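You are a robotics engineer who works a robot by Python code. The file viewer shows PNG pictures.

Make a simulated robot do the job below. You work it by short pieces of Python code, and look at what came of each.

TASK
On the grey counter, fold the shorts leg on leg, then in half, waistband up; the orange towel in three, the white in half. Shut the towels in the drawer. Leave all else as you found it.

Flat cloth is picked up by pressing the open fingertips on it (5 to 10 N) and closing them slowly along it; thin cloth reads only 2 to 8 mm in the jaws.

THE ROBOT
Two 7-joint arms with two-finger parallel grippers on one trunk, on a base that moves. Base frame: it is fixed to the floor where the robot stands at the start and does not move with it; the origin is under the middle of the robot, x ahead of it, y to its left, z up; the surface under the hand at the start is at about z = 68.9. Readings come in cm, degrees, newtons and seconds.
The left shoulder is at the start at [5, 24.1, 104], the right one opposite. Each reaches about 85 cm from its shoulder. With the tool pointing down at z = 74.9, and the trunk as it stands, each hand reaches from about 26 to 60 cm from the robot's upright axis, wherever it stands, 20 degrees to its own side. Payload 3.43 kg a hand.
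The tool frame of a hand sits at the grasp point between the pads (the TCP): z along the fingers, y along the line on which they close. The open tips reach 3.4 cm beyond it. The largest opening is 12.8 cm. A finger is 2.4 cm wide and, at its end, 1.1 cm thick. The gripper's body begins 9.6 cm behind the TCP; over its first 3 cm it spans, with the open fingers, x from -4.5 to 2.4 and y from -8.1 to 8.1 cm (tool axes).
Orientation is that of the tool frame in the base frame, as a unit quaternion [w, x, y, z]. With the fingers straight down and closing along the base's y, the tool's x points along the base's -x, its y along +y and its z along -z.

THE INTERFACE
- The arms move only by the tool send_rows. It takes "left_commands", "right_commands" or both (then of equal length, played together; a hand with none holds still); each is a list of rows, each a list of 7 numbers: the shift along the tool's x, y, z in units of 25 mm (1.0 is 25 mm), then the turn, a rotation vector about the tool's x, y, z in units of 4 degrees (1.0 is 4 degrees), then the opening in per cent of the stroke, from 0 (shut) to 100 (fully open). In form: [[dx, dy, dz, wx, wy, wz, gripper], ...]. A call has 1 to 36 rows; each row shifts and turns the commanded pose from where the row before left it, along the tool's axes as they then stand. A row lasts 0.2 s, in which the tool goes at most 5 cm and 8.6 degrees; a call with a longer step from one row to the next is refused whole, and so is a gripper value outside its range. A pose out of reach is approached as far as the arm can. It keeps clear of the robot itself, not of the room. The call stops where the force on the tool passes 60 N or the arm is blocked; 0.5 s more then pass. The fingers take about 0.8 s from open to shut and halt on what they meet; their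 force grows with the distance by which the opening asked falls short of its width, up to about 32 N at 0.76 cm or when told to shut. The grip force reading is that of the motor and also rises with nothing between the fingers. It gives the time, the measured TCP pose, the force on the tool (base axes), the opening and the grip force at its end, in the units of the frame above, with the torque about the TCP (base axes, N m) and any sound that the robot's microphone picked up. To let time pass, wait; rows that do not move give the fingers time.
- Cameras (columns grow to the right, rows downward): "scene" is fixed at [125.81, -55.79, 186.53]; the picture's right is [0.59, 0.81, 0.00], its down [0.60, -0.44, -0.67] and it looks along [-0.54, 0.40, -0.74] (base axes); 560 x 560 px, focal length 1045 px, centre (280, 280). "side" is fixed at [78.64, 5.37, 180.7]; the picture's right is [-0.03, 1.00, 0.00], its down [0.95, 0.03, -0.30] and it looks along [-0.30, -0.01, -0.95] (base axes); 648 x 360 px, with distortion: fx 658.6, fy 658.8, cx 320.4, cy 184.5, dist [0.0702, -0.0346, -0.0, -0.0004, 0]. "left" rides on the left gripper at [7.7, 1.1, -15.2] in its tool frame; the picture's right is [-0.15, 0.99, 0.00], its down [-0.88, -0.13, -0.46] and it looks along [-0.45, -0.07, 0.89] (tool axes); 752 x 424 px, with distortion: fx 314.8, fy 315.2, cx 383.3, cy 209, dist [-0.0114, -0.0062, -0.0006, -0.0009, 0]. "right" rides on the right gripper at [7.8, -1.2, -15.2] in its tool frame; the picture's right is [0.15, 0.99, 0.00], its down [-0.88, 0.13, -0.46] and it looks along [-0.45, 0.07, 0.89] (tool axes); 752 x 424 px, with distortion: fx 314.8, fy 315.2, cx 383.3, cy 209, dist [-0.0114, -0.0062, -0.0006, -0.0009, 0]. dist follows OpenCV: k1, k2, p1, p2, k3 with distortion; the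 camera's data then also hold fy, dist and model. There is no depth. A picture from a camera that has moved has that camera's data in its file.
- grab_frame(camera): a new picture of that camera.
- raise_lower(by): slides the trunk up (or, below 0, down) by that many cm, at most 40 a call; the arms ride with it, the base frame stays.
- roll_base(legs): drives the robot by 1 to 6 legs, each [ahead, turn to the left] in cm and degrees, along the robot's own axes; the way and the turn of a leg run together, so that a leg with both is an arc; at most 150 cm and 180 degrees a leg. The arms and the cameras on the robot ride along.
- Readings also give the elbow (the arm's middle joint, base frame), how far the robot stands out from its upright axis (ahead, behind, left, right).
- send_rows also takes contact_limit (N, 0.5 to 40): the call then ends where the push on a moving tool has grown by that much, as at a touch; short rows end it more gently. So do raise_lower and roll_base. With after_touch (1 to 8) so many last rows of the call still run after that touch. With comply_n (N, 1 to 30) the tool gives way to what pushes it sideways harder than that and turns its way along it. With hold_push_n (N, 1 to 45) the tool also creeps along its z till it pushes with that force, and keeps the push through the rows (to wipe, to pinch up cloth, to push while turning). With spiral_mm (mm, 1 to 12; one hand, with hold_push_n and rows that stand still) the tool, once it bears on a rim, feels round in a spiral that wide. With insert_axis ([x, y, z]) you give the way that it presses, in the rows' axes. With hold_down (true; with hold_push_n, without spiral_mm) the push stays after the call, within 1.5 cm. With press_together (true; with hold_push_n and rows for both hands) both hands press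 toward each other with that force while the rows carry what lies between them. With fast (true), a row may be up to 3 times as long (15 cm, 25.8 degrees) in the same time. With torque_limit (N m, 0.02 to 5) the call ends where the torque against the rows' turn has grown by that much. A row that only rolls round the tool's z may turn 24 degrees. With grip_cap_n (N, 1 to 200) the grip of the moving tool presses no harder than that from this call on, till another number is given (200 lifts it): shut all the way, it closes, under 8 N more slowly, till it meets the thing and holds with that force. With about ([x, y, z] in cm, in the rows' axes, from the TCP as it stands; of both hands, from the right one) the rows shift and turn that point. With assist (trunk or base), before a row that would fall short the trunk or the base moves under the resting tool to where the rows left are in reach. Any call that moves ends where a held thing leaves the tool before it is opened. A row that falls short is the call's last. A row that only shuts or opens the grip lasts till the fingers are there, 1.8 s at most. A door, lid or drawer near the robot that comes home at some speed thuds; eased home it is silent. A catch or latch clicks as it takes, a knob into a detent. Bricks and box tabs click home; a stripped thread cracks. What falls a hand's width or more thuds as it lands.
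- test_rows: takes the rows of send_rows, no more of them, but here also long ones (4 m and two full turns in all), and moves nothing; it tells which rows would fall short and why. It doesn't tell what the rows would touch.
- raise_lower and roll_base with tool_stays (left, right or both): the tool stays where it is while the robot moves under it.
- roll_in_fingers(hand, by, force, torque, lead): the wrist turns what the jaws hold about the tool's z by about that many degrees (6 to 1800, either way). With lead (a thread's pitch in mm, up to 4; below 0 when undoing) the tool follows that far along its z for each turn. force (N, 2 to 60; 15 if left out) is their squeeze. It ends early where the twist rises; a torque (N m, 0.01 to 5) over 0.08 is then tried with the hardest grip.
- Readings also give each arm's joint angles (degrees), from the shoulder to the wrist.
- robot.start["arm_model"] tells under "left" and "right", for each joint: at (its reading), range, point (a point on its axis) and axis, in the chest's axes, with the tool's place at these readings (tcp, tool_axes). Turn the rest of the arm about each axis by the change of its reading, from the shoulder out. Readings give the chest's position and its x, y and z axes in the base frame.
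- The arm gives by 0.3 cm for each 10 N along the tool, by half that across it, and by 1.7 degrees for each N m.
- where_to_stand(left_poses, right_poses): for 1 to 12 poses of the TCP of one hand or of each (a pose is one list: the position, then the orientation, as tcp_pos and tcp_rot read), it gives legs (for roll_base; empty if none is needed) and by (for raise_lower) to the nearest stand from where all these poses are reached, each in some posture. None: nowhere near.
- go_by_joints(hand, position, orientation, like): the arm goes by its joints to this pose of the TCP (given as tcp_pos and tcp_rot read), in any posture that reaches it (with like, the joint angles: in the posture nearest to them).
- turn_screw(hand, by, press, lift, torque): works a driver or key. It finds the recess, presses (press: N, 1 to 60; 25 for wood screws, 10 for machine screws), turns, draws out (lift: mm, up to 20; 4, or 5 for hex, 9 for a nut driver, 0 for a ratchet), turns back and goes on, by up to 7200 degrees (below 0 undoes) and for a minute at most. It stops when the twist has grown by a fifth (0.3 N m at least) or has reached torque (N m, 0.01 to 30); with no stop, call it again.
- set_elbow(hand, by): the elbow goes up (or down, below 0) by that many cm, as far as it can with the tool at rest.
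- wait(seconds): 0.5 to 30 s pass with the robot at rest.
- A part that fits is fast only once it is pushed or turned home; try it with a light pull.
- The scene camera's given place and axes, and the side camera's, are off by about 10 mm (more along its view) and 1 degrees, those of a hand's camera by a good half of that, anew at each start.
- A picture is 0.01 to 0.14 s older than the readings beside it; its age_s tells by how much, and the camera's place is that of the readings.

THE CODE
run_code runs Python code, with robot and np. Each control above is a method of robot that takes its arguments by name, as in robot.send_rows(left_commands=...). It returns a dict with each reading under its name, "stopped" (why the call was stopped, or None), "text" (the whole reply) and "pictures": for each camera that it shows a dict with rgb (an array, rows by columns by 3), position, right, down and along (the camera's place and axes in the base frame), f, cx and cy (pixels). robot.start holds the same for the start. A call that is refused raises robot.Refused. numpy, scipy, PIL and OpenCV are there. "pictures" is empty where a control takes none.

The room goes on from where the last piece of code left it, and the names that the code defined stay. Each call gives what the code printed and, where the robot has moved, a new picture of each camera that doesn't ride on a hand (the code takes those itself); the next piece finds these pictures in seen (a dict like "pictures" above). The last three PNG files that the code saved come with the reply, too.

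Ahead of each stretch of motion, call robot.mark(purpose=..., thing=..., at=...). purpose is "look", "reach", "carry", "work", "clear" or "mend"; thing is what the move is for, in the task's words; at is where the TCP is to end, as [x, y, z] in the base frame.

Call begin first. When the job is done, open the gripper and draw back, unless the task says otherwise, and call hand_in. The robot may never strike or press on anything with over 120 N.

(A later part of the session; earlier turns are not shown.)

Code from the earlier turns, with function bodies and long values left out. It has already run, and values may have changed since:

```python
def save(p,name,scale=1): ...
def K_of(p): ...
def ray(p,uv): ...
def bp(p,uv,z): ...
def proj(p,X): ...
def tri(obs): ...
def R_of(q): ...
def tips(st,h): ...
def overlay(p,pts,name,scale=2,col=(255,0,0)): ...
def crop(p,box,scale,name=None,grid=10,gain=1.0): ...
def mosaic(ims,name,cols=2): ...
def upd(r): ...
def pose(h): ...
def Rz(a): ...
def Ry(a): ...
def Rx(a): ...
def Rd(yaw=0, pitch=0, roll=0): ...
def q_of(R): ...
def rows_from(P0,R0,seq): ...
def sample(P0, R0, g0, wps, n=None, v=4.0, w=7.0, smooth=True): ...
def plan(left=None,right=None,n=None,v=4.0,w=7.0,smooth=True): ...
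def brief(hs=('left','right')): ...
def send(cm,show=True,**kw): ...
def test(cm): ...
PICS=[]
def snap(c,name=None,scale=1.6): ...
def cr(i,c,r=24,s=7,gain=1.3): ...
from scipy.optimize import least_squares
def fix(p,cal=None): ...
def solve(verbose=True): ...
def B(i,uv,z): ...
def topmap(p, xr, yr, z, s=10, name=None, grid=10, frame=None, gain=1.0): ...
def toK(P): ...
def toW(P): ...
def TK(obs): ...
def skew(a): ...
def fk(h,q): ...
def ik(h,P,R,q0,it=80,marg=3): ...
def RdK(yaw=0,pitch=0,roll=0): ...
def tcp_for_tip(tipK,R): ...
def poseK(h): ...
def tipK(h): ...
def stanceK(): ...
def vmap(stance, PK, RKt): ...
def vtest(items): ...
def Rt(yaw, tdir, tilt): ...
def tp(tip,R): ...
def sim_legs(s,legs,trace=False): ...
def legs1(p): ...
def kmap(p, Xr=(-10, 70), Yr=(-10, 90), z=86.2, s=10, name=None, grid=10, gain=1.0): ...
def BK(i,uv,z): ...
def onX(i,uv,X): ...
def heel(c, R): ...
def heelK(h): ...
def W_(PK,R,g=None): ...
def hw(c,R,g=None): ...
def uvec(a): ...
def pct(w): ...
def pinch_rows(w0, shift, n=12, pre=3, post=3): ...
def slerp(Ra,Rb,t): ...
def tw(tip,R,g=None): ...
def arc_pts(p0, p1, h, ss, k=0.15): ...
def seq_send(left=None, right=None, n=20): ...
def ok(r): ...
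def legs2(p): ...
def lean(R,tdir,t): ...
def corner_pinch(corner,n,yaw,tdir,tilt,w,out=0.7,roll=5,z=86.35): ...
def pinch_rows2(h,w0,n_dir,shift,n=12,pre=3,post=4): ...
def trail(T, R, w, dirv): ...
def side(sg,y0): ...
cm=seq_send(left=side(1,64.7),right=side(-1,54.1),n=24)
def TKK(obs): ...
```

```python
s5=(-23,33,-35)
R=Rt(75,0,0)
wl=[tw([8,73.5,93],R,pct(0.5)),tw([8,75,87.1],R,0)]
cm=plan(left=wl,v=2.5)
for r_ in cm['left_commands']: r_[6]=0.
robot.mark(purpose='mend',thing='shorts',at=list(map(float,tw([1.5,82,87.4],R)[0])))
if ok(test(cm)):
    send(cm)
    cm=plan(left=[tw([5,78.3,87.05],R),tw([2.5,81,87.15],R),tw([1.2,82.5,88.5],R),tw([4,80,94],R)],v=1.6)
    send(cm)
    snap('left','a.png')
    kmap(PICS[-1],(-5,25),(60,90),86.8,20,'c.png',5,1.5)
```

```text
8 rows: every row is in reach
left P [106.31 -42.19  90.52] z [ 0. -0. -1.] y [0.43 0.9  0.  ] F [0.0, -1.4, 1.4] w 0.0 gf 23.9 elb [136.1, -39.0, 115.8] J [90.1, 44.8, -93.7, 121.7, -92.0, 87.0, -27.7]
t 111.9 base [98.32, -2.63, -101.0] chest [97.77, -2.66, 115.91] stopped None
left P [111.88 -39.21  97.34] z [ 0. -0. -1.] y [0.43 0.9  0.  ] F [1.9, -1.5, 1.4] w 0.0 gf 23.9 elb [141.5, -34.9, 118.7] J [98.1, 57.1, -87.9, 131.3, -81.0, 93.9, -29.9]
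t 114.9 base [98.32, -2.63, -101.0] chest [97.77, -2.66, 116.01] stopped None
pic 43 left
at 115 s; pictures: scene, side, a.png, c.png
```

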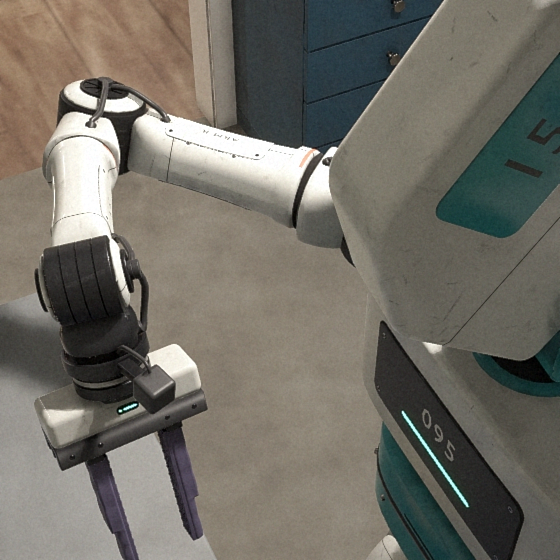

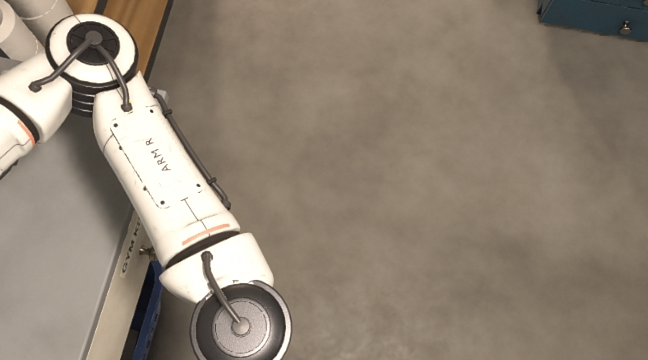

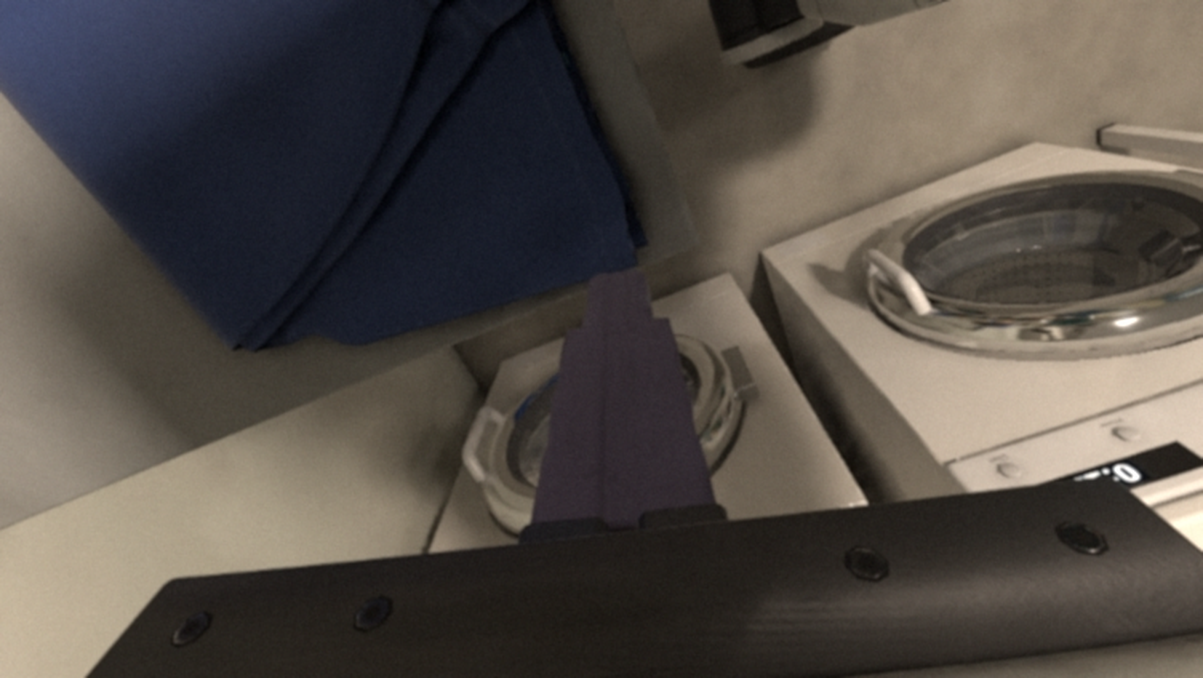

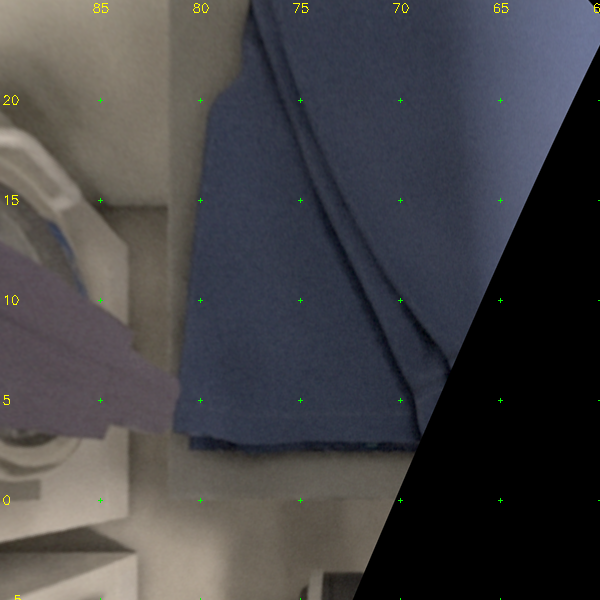

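```python
s5=(-23,33,-33)
Rc=Rt(-18,-18,42)
items=[(s5,tp([18,28,110],Rt(10,-20,15)),tp([5,-5,110],Rt(-70,0,0))),(s5,tp([45,26,100],Rt(-15,-18,35)),None),(s5,(heel([57.8,21.5,86],Rc),Rc),None),(s5,tp([45,35,92],Rt(-15,-18,35)),None),(s5,tp([25,42,92],Rt(-15,-18,20)),None)]
vtest(items)
s0=stanceK()
def legs3(p): return [[0,p[0]],[p[1],0],[6,s5[2]-s0[2]-p[0]]]
sol=least_squares(lambda p:(sim_legs(s0,legs3(p))-s5)[:2],[-80,20]);L=legs3(sol.x);print(L,sim_legs(s0,L))
```

```text
every row is in reach
[[0, np.float64(-81.02324026824775)], [np.float64(22.283776305475293), 0], [6, np.float64(48.453240268247754)]] [-23.  33. -33.]
at 115 s; pictures: scene, side
```

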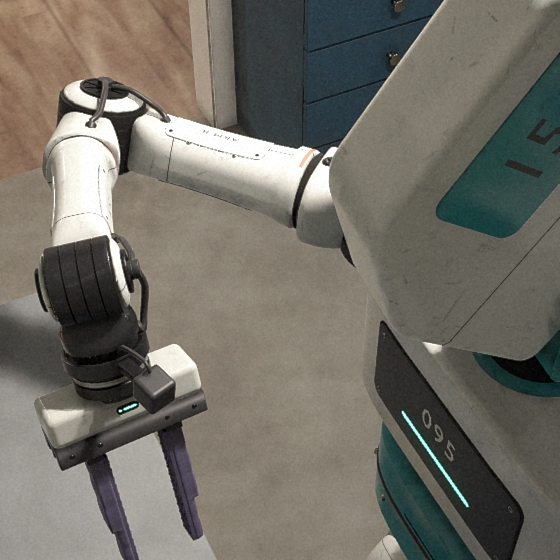

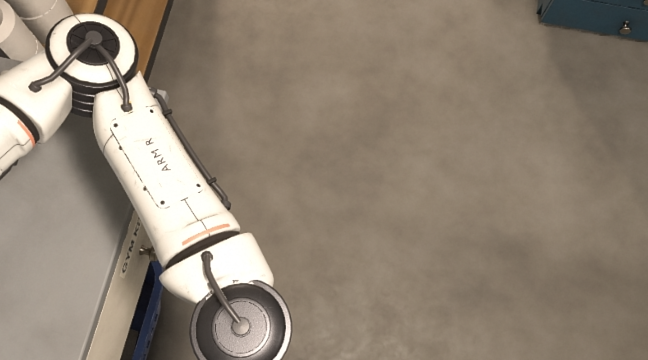

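```python
Pl,Rl=vmap(s5,*tp([22,27,110],Rt(0,-20,12)));Pr,Rr=vmap(s5,*tp([3,-5,108],Rt(-60,-33,5)))
cm=plan(left=[(Pl,Rl,pct(6))],right=[(Pr,Rr,pct(6))],w=7.5)
if ok(test(cm)):
    robot.mark(purpose='reach',thing='orange towel',at=list(map(float,toW([22,27,113]))))
    send(cm)
    r=upd(robot.roll_base(legs=[[float(a),float(b)] for a,b in L]));brief();print(stanceK(),tipK('left'),tipK('right'))
    snap('left','a.png');snap('right','b.png')
```

```text
11 rows: every row is in reach
left P [109.7  -45.85 113.44] z [ 0.   -0.21 -0.98] y [ 0.93  0.37 -0.08] F [0.5, 3.3, -1.5] w 6.02 gf 0.1 elb [137.6, -35.6, 127.0] J [118.5, 46.9, -83.2, 113.0, -72.5, 105.0, -78.7]
right P [ 72.85 -40.76 111.41] z [-0.02 -0.09 -1.  ] y [ 0.79 -0.61  0.04] F [-0.6, -1.3, 0.4] w 5.98 gf 0.1 elb [50.3, -21.4, 126.1] J [113.8, 41.1, -84.1, 104.6, -71.3, 103.7, -86.7]
t 117.7 base [98.32, -2.63, -101.0] chest [97.77, -2.65, 115.94] stopped None
left P [ 55.06 -46.21 113.35] z [-0.12 -0.17 -0.98] y [ 0.97 -0.21 -0.08] F [1.5, 1.4, 3.2] w 6.02 gf 0.0 elb [84.0, -53.4, 126.8] J [118.3, 47.2, -83.1, 113.2, -72.7, 104.9, -78.7]
right P [ 27.39 -21.29 111.37] z [-0.06 -0.06 -1.  ] y [ 0.31 -0.95  0.04] F [-2.0, -0.4, 0.5] w 5.98 gf 0.0 elb [19.5, 7.3, 126.0] J [113.6, 41.1, -84.0, 104.7, -71.4, 103.7, -86.5]
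t 125.2 base [69.5, -3.63, -135.1] chest [69.33, -3.69, 115.94] stopped None
[-23.19  31.78 -34.53] [ 21.96  25.12 110.02] [  2.14  -6.54 107.98]
pic 44 left
pic 45 right
at 125 s; pictures: scene, side, a.png, b.png
```

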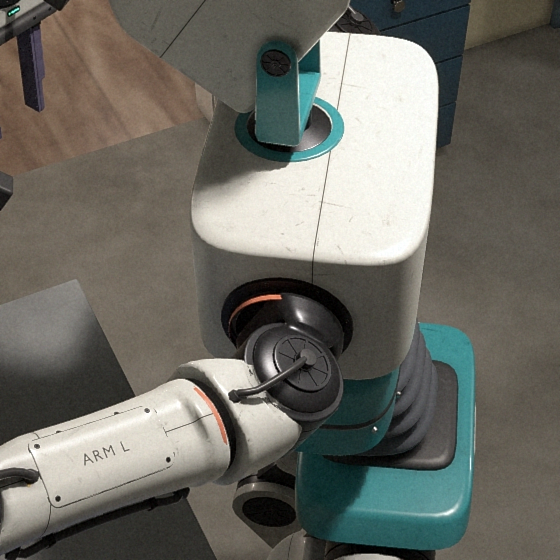

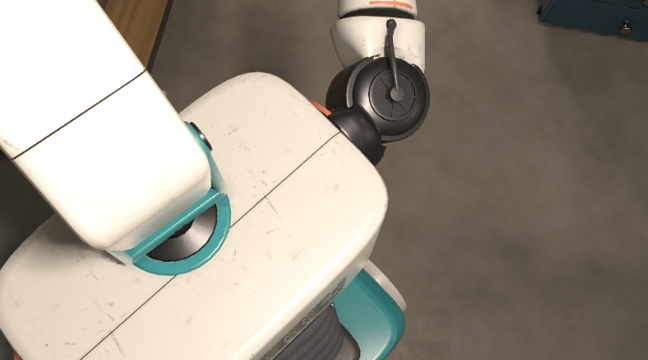

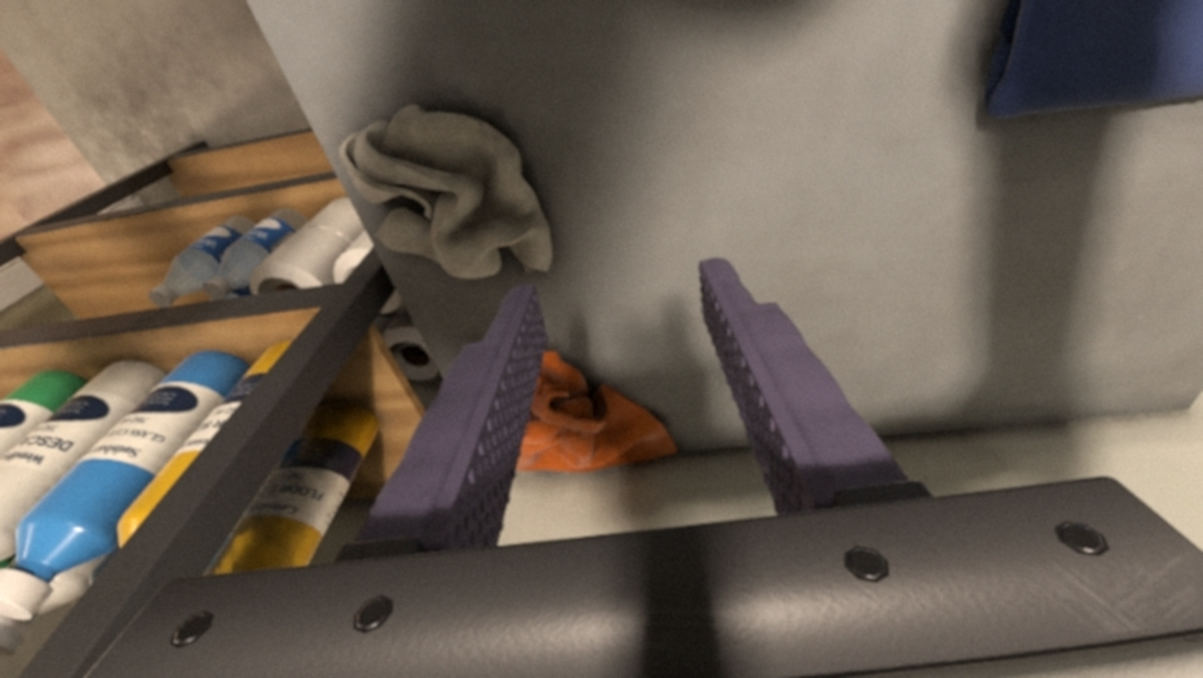

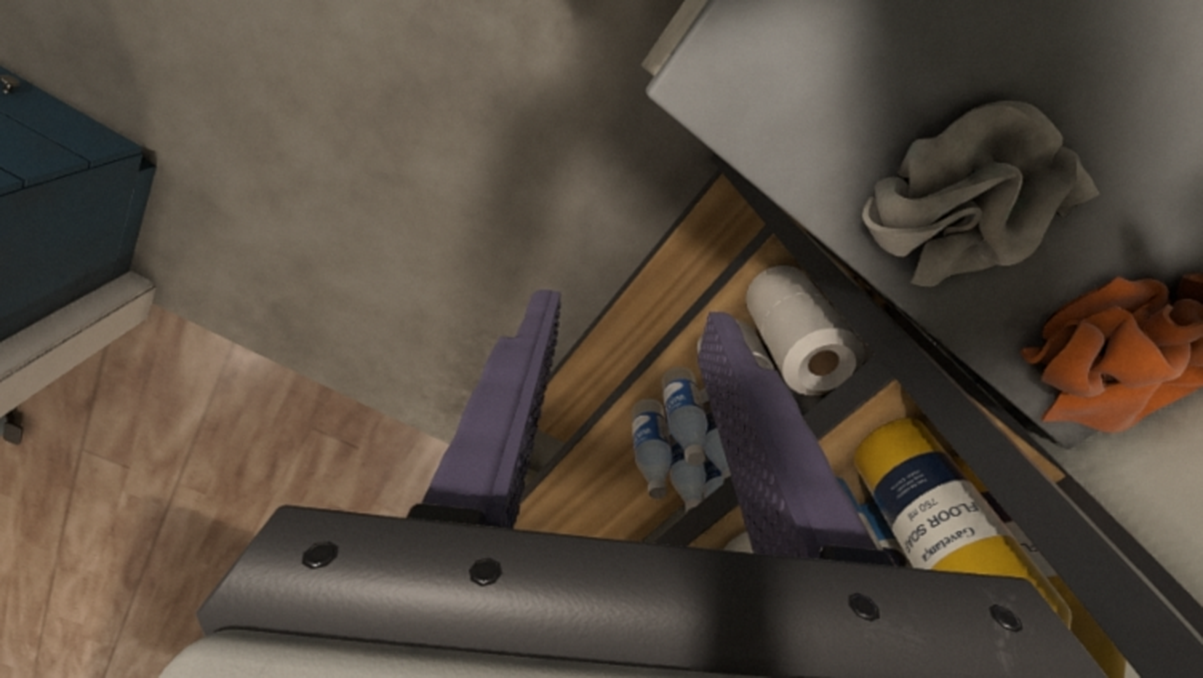

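```python
Rc=Rt(-15,-15,40)
c0=np.array([58.2,21.6,86.1])
cm=plan(left=[tw([46,22,103],Rt(-10,-15,25),pct(6))],v=3.5)
robot.mark(purpose='reach',thing='orange towel',at=list(map(float,hw(c0,Rc)[0])))
if ok(test(cm)):
    send(cm);snap('left','a.png')
    cm=plan(left=[hw(c0+[-1,0,4.5],Rc,pct(6))],v=3)
    if ok(test(cm)):
        send(cm);snap('left','b.png');print(heelK('left'))
        kmap(PICS[-2],(35,65),(-5,35),87,22,'c.png',5,1.4)
```

```text
9 rows: every row is in reach
left P [ 47.83 -68.54 106.1 ] z [-0.18 -0.38 -0.91] y [ 0.93 -0.36 -0.04] F [0.1, 0.8, -1.0] w 6.02 gf 0.0 elb [81.3, -54.7, 122.1] J [105.6, 44.7, -92.5, 83.4, -101.1, 86.5, -117.4]
t 127.5 base [69.5, -3.64, -135.0] chest [69.33, -3.68, 115.89] stopped None
pic 46 left
8 rows: every row is in reach
left P [ 45.21 -79.64  93.89] z [-0.28 -0.58 -0.77] y [ 0.9  -0.44 -0.  ] F [0.0, 1.8, -3.6] w 6.02 gf 0.1 elb [79.7, -55.2, 115.8] J [90.4, 42.9, -98.3, 70.6, -120.7, 57.4, -121.1]
t 129.6 base [69.5, -3.64, -135.0] chest [69.33, -3.69, 115.89] stopped None
pic 47 left
[57.24 21.5  90.55]
at 130 s; pictures: scene, side, a.png, b.png, c.png
```

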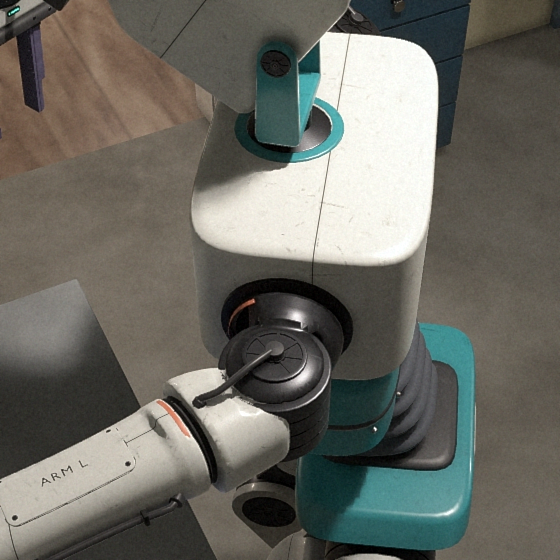

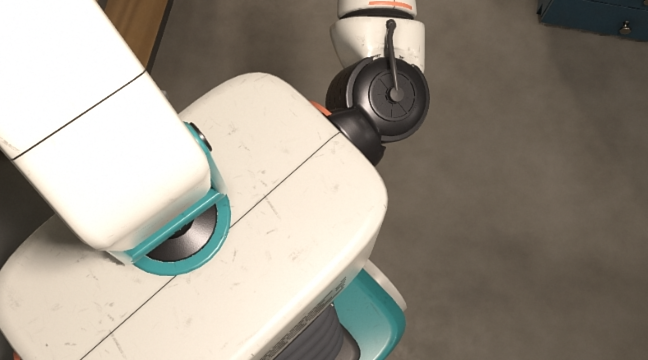

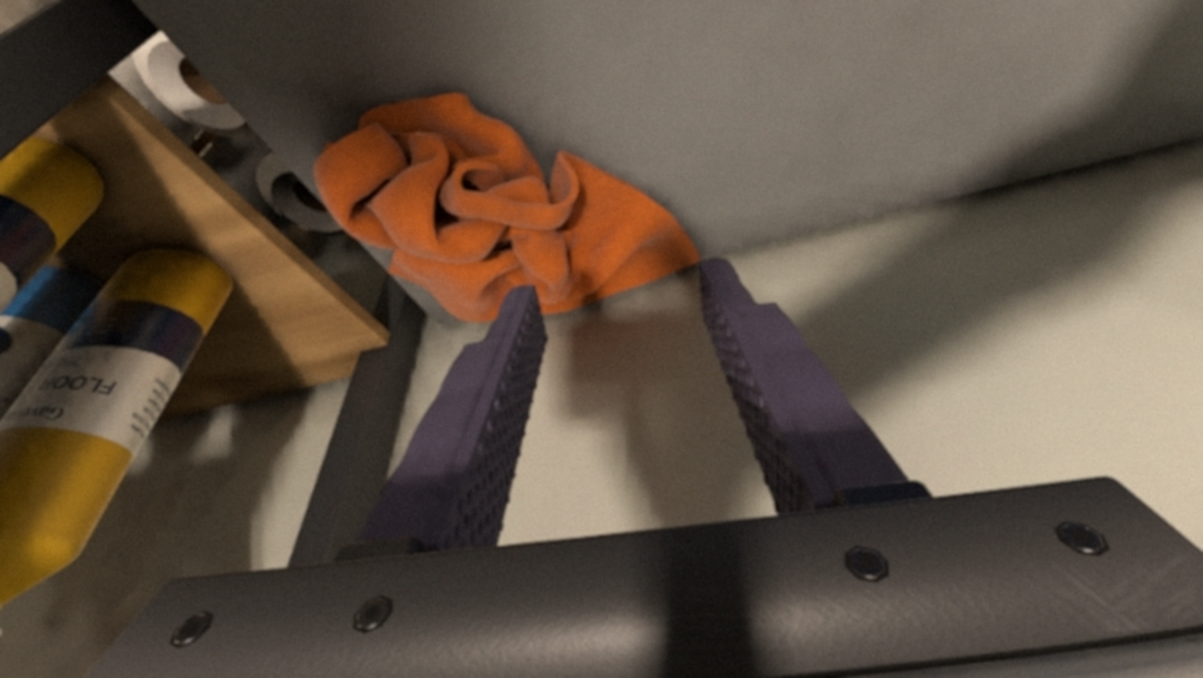

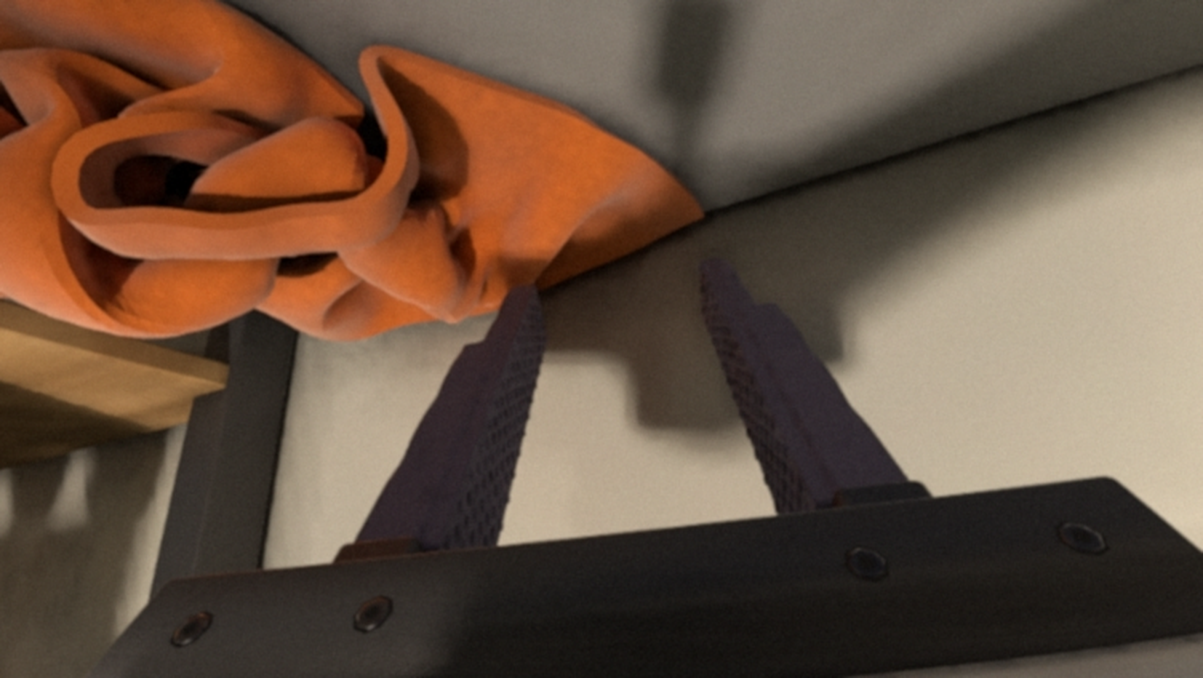

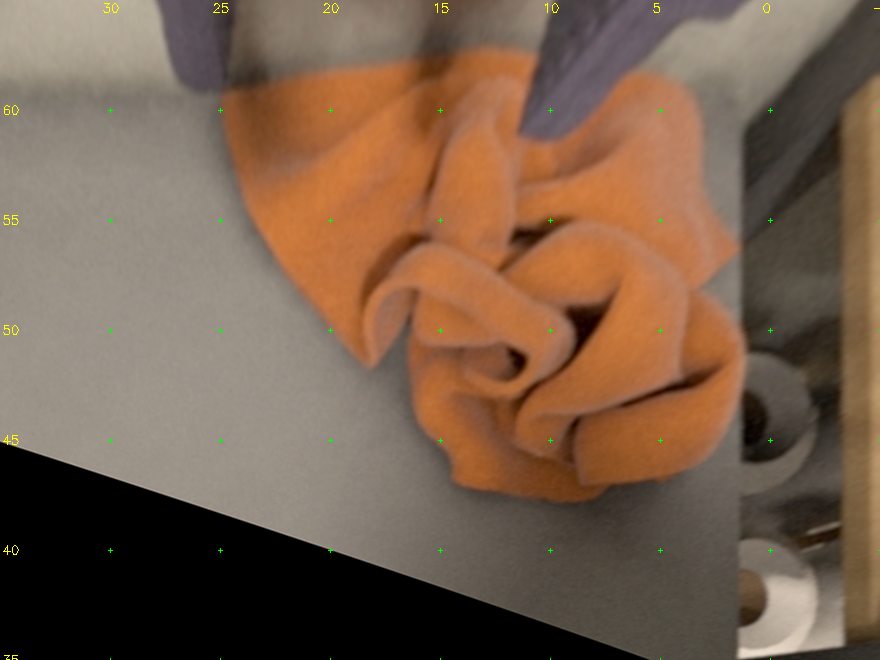

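```python
c0=np.array([58.0,22.3,86.1]);nL=-105
Rc=lean(Rt(-15,-15,40),nL,3)
r=send(plan(left=[hw(c0+[0,0,1.6],Rc),hw(c0,Rc)],n=8),contact_limit=6);print(heelK('left'))
r=send({'left_commands':pinch_rows2('left',6,nL,2.0,n=10,pre=2,post=5)},hold_push_n=6);print(heelK('left'))
snap('left','a.png');
```

```text
left P [ 46.03 -80.56  89.58] z [-0.31 -0.56 -0.77] y [ 0.9  -0.43 -0.05] F [-0.5, 0.9, -3.1] w 6.02 gf 0.1 elb [80.2, -55.2, 113.7] J [85.5, 43.7, -98.2, 68.1, -121.5, 50.6, -120.0]
t 131.9 base [69.5, -3.64, -135.0] chest [69.34, -3.67, 115.89] stopped None
[57.95 22.32 86.24]
left P [ 44.09 -80.22  89.57] z [-0.31 -0.57 -0.76] y [ 0.9  -0.43 -0.05] F [1.2, 2.6, 4.2] w 0.7 gf 5.9 elb [78.3, -54.89, 113.5] J [85.1, 40.2, -98.0, 64.9, -121.9, 50.7, -119.2]
t 135.9 base [69.5, -3.64, -135.0] chest [69.38, -3.57, 115.89] stopped None
[57.99 20.34 86.24]
pic 48 left
at 136 s; pictures: scene, side, a.png
```

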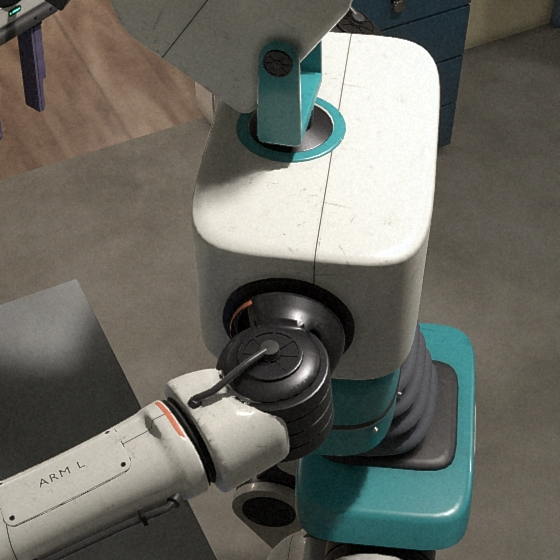

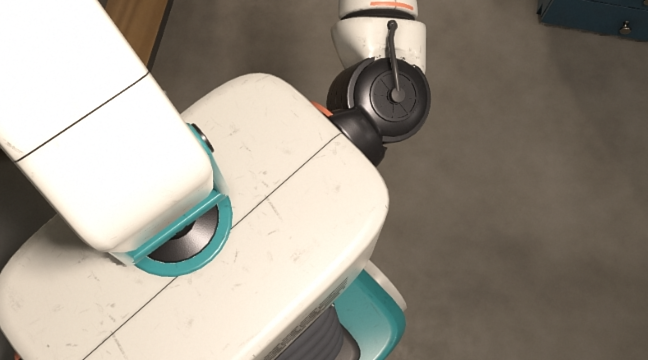

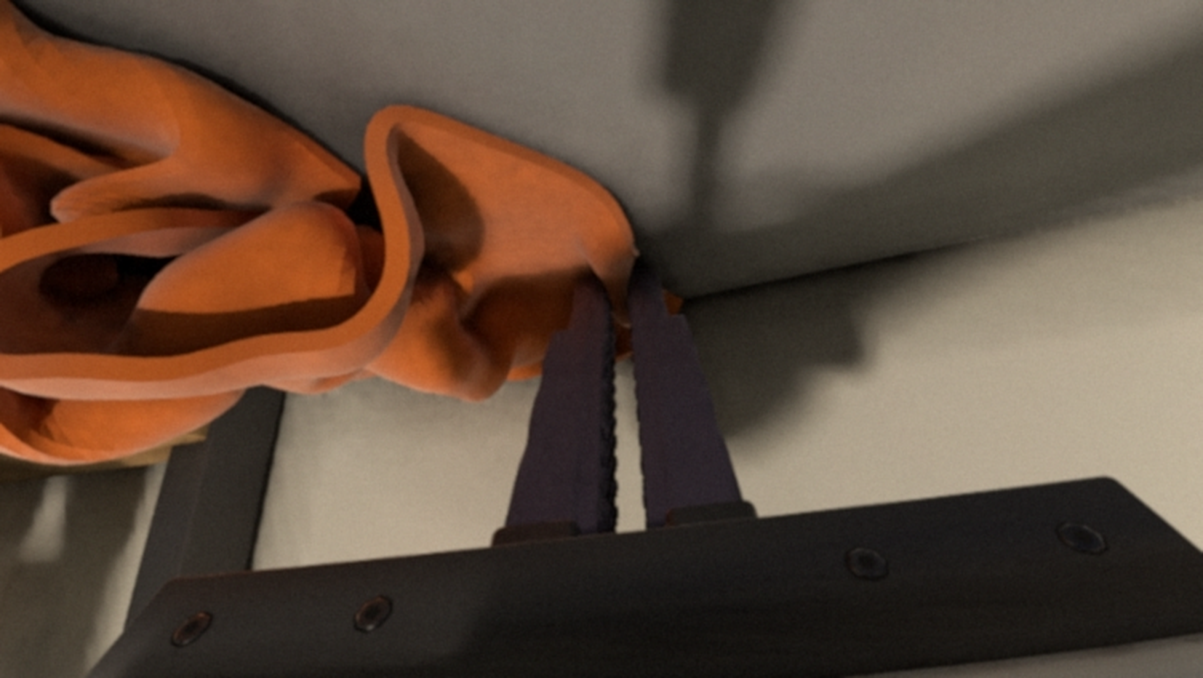

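```python
R1=Rt(-12,-15,32);R2=Rt(0,-15,18)
cm=plan(left=[tw([56.5,24,90.5],Rc,0),tw([51,35,92],R1,0),tw([42,45,92],slerp(R1,R2,.5),0),tw([32,52,92],R2,0)],v=2.6)
robot.mark(purpose='carry',thing='orange towel',at=list(map(float,tw([32,52,92],R2)[0])))
if ok(test(cm)):
    send(cm);snap('left','a.png');snap('right','b.png')
    kmap(PICS[-2],(15,65),(-5,60),87,16,'c.png',5,1.4)
```

```text
20 rows: every row is in reach
left P [ 79.63 -60.72  94.82] z [-0.13 -0.27 -0.95] y [ 0.98 -0.19 -0.08] F [-0.5, -1.5, -1.8] w 0.62 gf 3.5 elb [109.3, -40.5, 115.0] J [96.4, 107.4, -92.0, 128.7, -100.5, 81.1, -123.7]
t 140.3 base [69.5, -3.64, -135.0] chest [69.32, -3.7, 115.88] stopped None
pic 49 left
pic 50 right
at 140 s; pictures: scene, side, a.png, b.png, c.png
```

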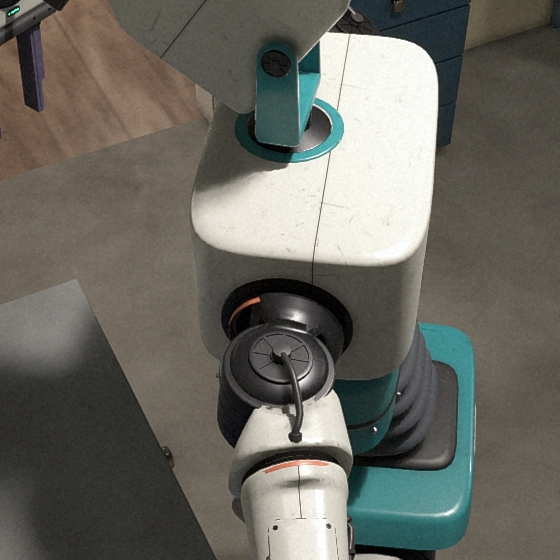

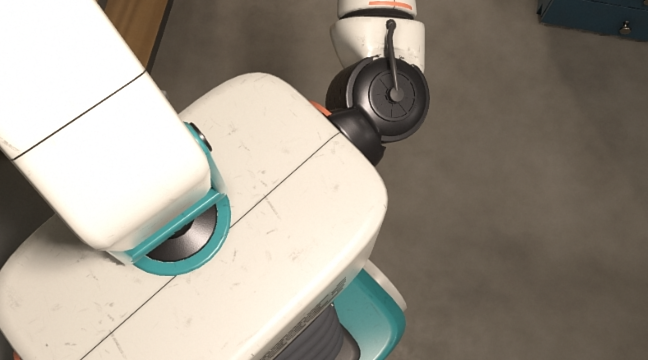

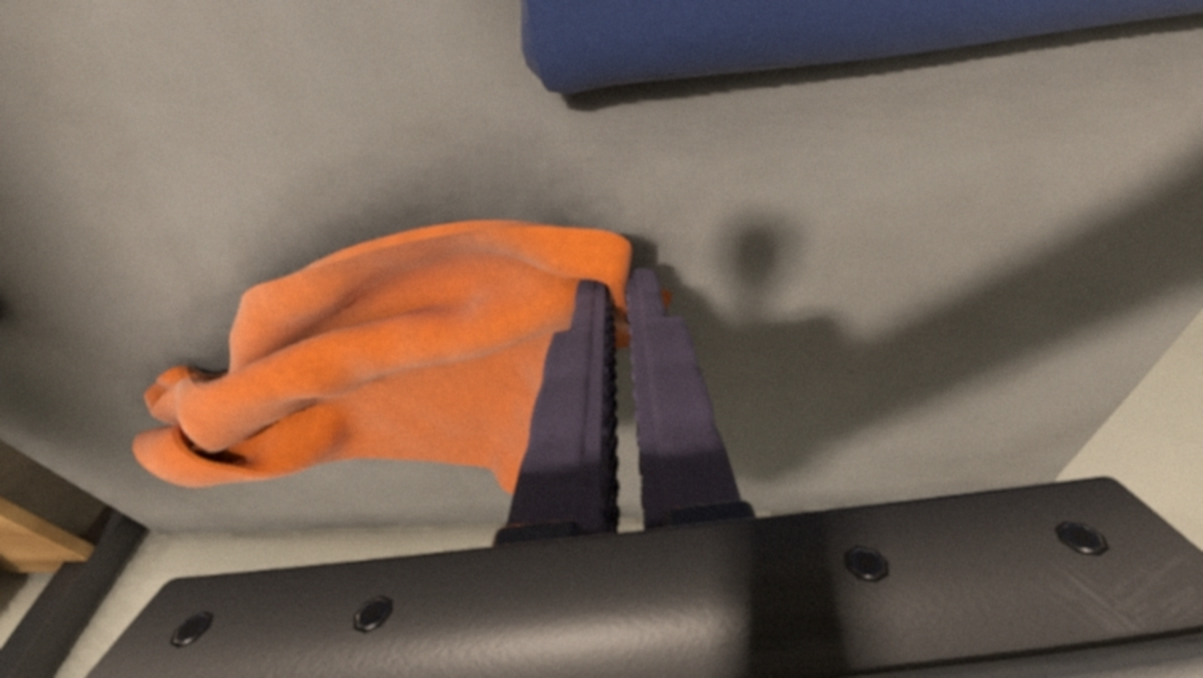

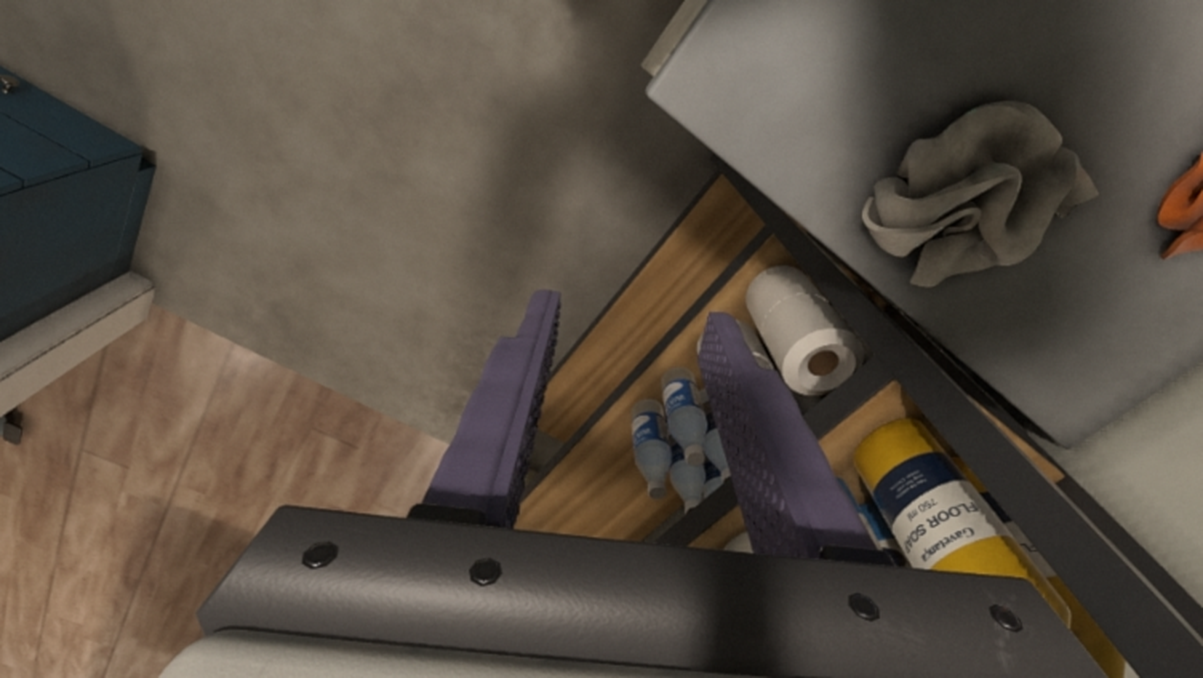

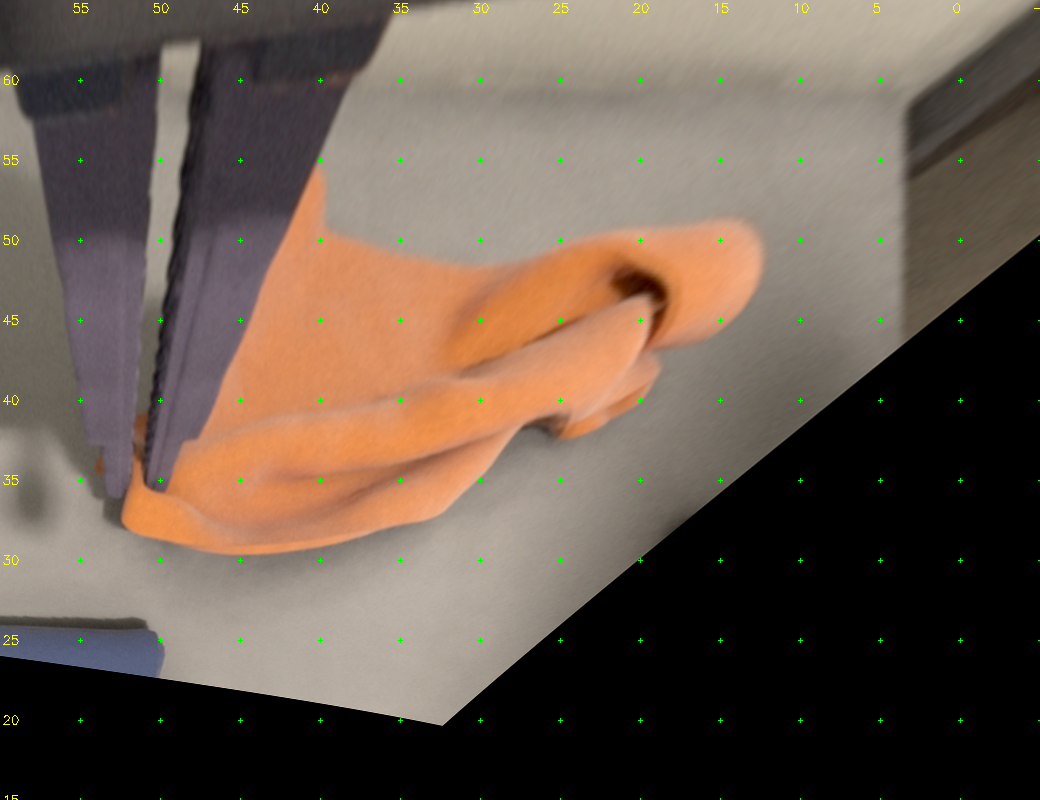

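```python
robot.mark(purpose='reach',thing='orange towel',at=list(map(float,toW([19.5,14.5,111]))))
s=stanceK()
r=upd(robot.roll_base(legs=[[0,-float(s[2])]],tool_stays='left'));brief();print(stanceK(),tipK('left'),tipK('right'))
snap('right','b.png');kmap(PICS[-1],(5,65),(-5,60),86.3,16,'c.png',5,1.4);
```

```text
left P [ 79.87 -60.63  94.83] z [-0.13 -0.28 -0.95] y [ 0.98 -0.19 -0.08] F [-0.4, -0.3, -1.3] w 0.62 gf 3.8 elb [108.9, -39.0, 117.5] J [94.6, 46.5, -93.3, 100.0, -98.3, 75.8, -125.2]
right P [ 44.94 -42.09 111.39] z [-0.02 -0.09 -1.  ] y [ 0.8  -0.6   0.04] F [-0.3, -1.7, 0.0] w 5.98 gf 0.0 elb [22.2, -23.2, 125.8] J [113.4, 40.9, -83.5, 104.4, -71.5, 104.2, -86.4]
t 146.3 base [69.3, -3.87, -100.5] chest [69.32, -3.69, 115.8] stopped None
[-22.92  31.63   0.07] [31.94 52.18 91.59] [ 19.42  14.69 108.  ]
pic 51 right
at 146 s; pictures: scene, side, b.png, c.png
```

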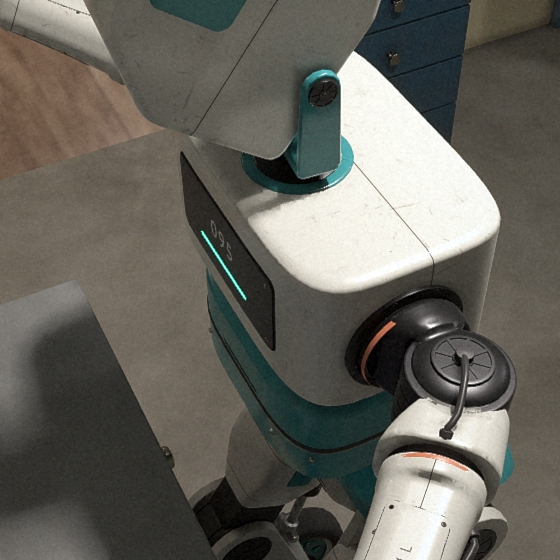

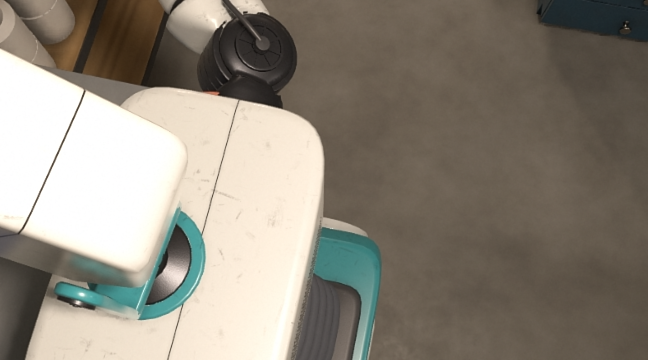

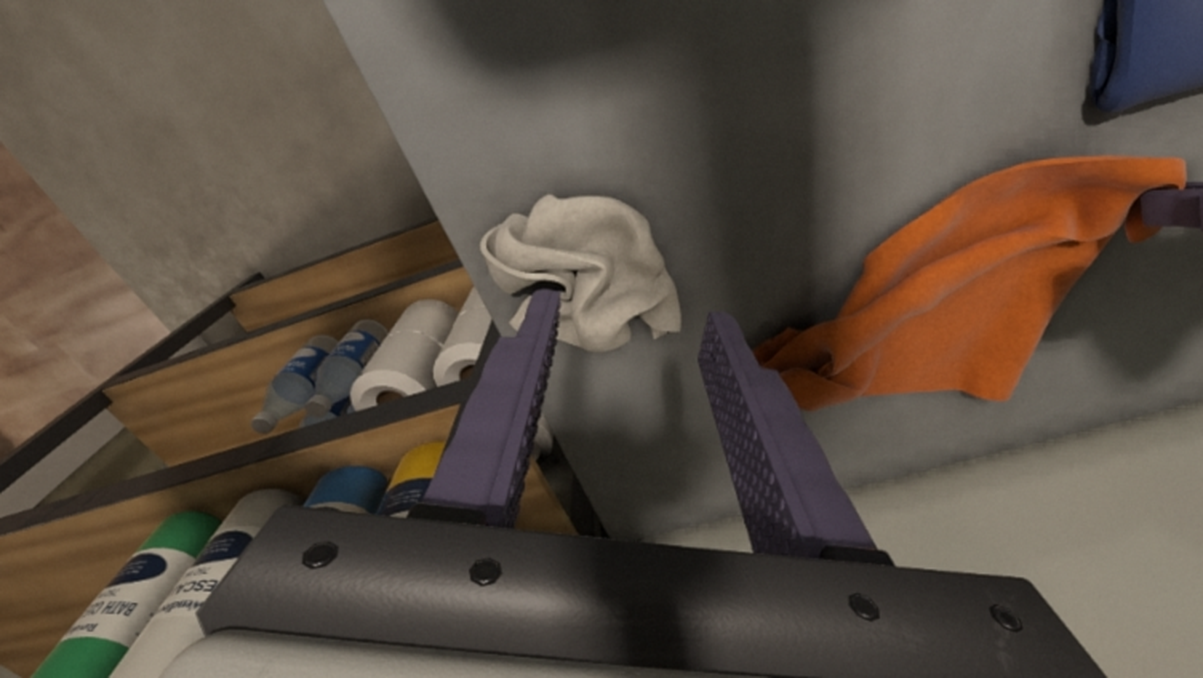

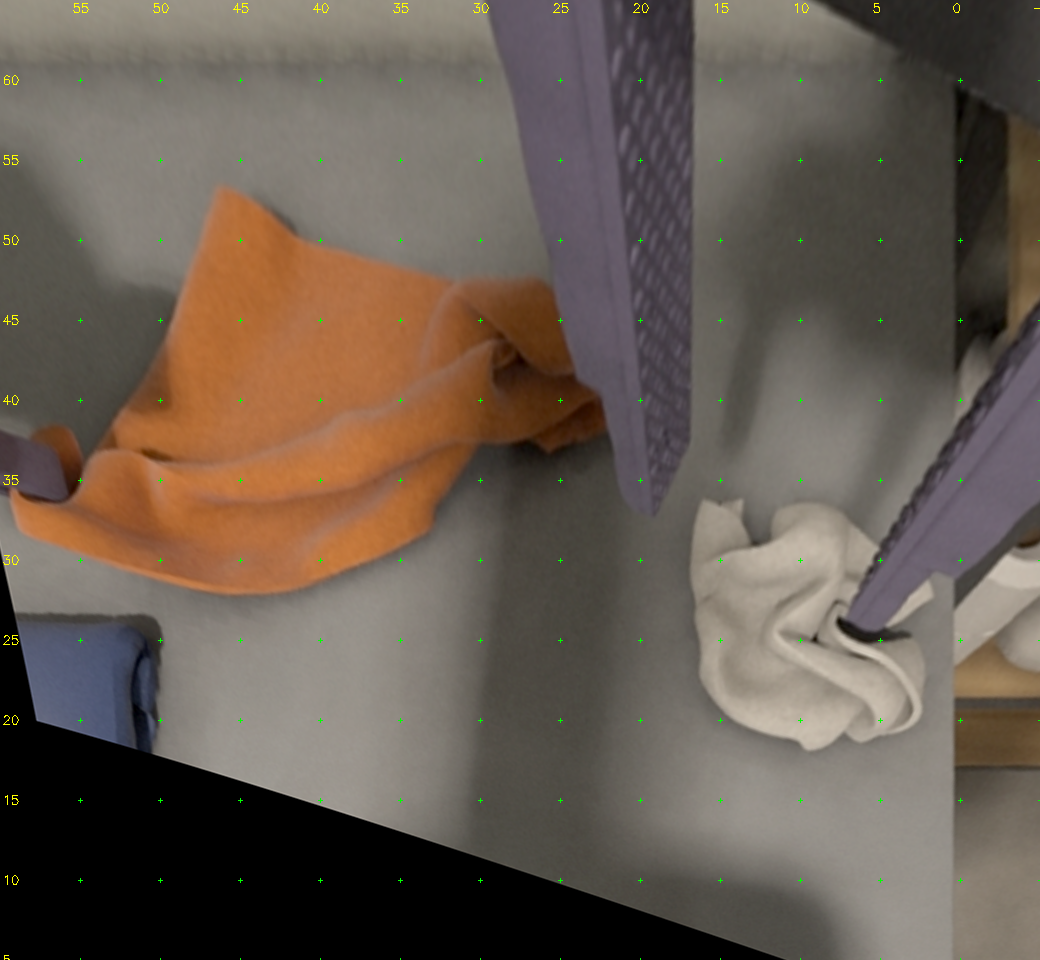

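```python
R3=Rt(10,-30,15)
cm=seq_send(left=[tw([25,47,95],slerp(R2,R3,.5),0),tw([14,46,95],R3,0)],right=[tw([22,21,107],Rt(-12,10,10),pct(6)),tw([26,28,104],Rt(0,20,15),pct(6))],n=12)
robot.mark(purpose='carry',thing='orange towel',at=list(map(float,tw([14,46,95],R3)[0])))
if ok(test(cm)):
    send(cm);snap('left','a.png');snap('right','b.png')
    mosaic([kmap(PICS[-2],(5,60),(10,55),86.3,15,None,5,1.4),kmap(PICS[-1],(5,60),(10,55),86.3,15,None,5,1.4)],'c.png')
```

```text
12 rows: every row is in reach
left P [ 77.26 -42.06  98.3 ] z [-0.17 -0.2  -0.97] y [ 0.99 -0.03 -0.16] F [-0.5, -0.7, -1.4] w 0.62 gf 3.9 elb [111.2, -37.2, 119.5] J [100.2, 51.7, -88.5, 134.3, -90.8, 83.4, -87.0]
right P [ 56.62 -50.46 107.26] z [ 0.04 -0.25 -0.97] y [ 0.98 -0.17  0.09] F [-1.5, -0.2, 0.4] w 5.98 gf 0.1 elb [29.8, -30.2, 124.2] J [106.3, 22.6, -84.2, 95.4, -85.8, 91.5, -105.9]
t 149.2 base [69.3, -3.87, -100.5] chest [69.31, -3.7, 115.76] stopped None
pic 52 left
pic 53 right
at 149 s; pictures: scene, side, a.png, b.png, c.png
```

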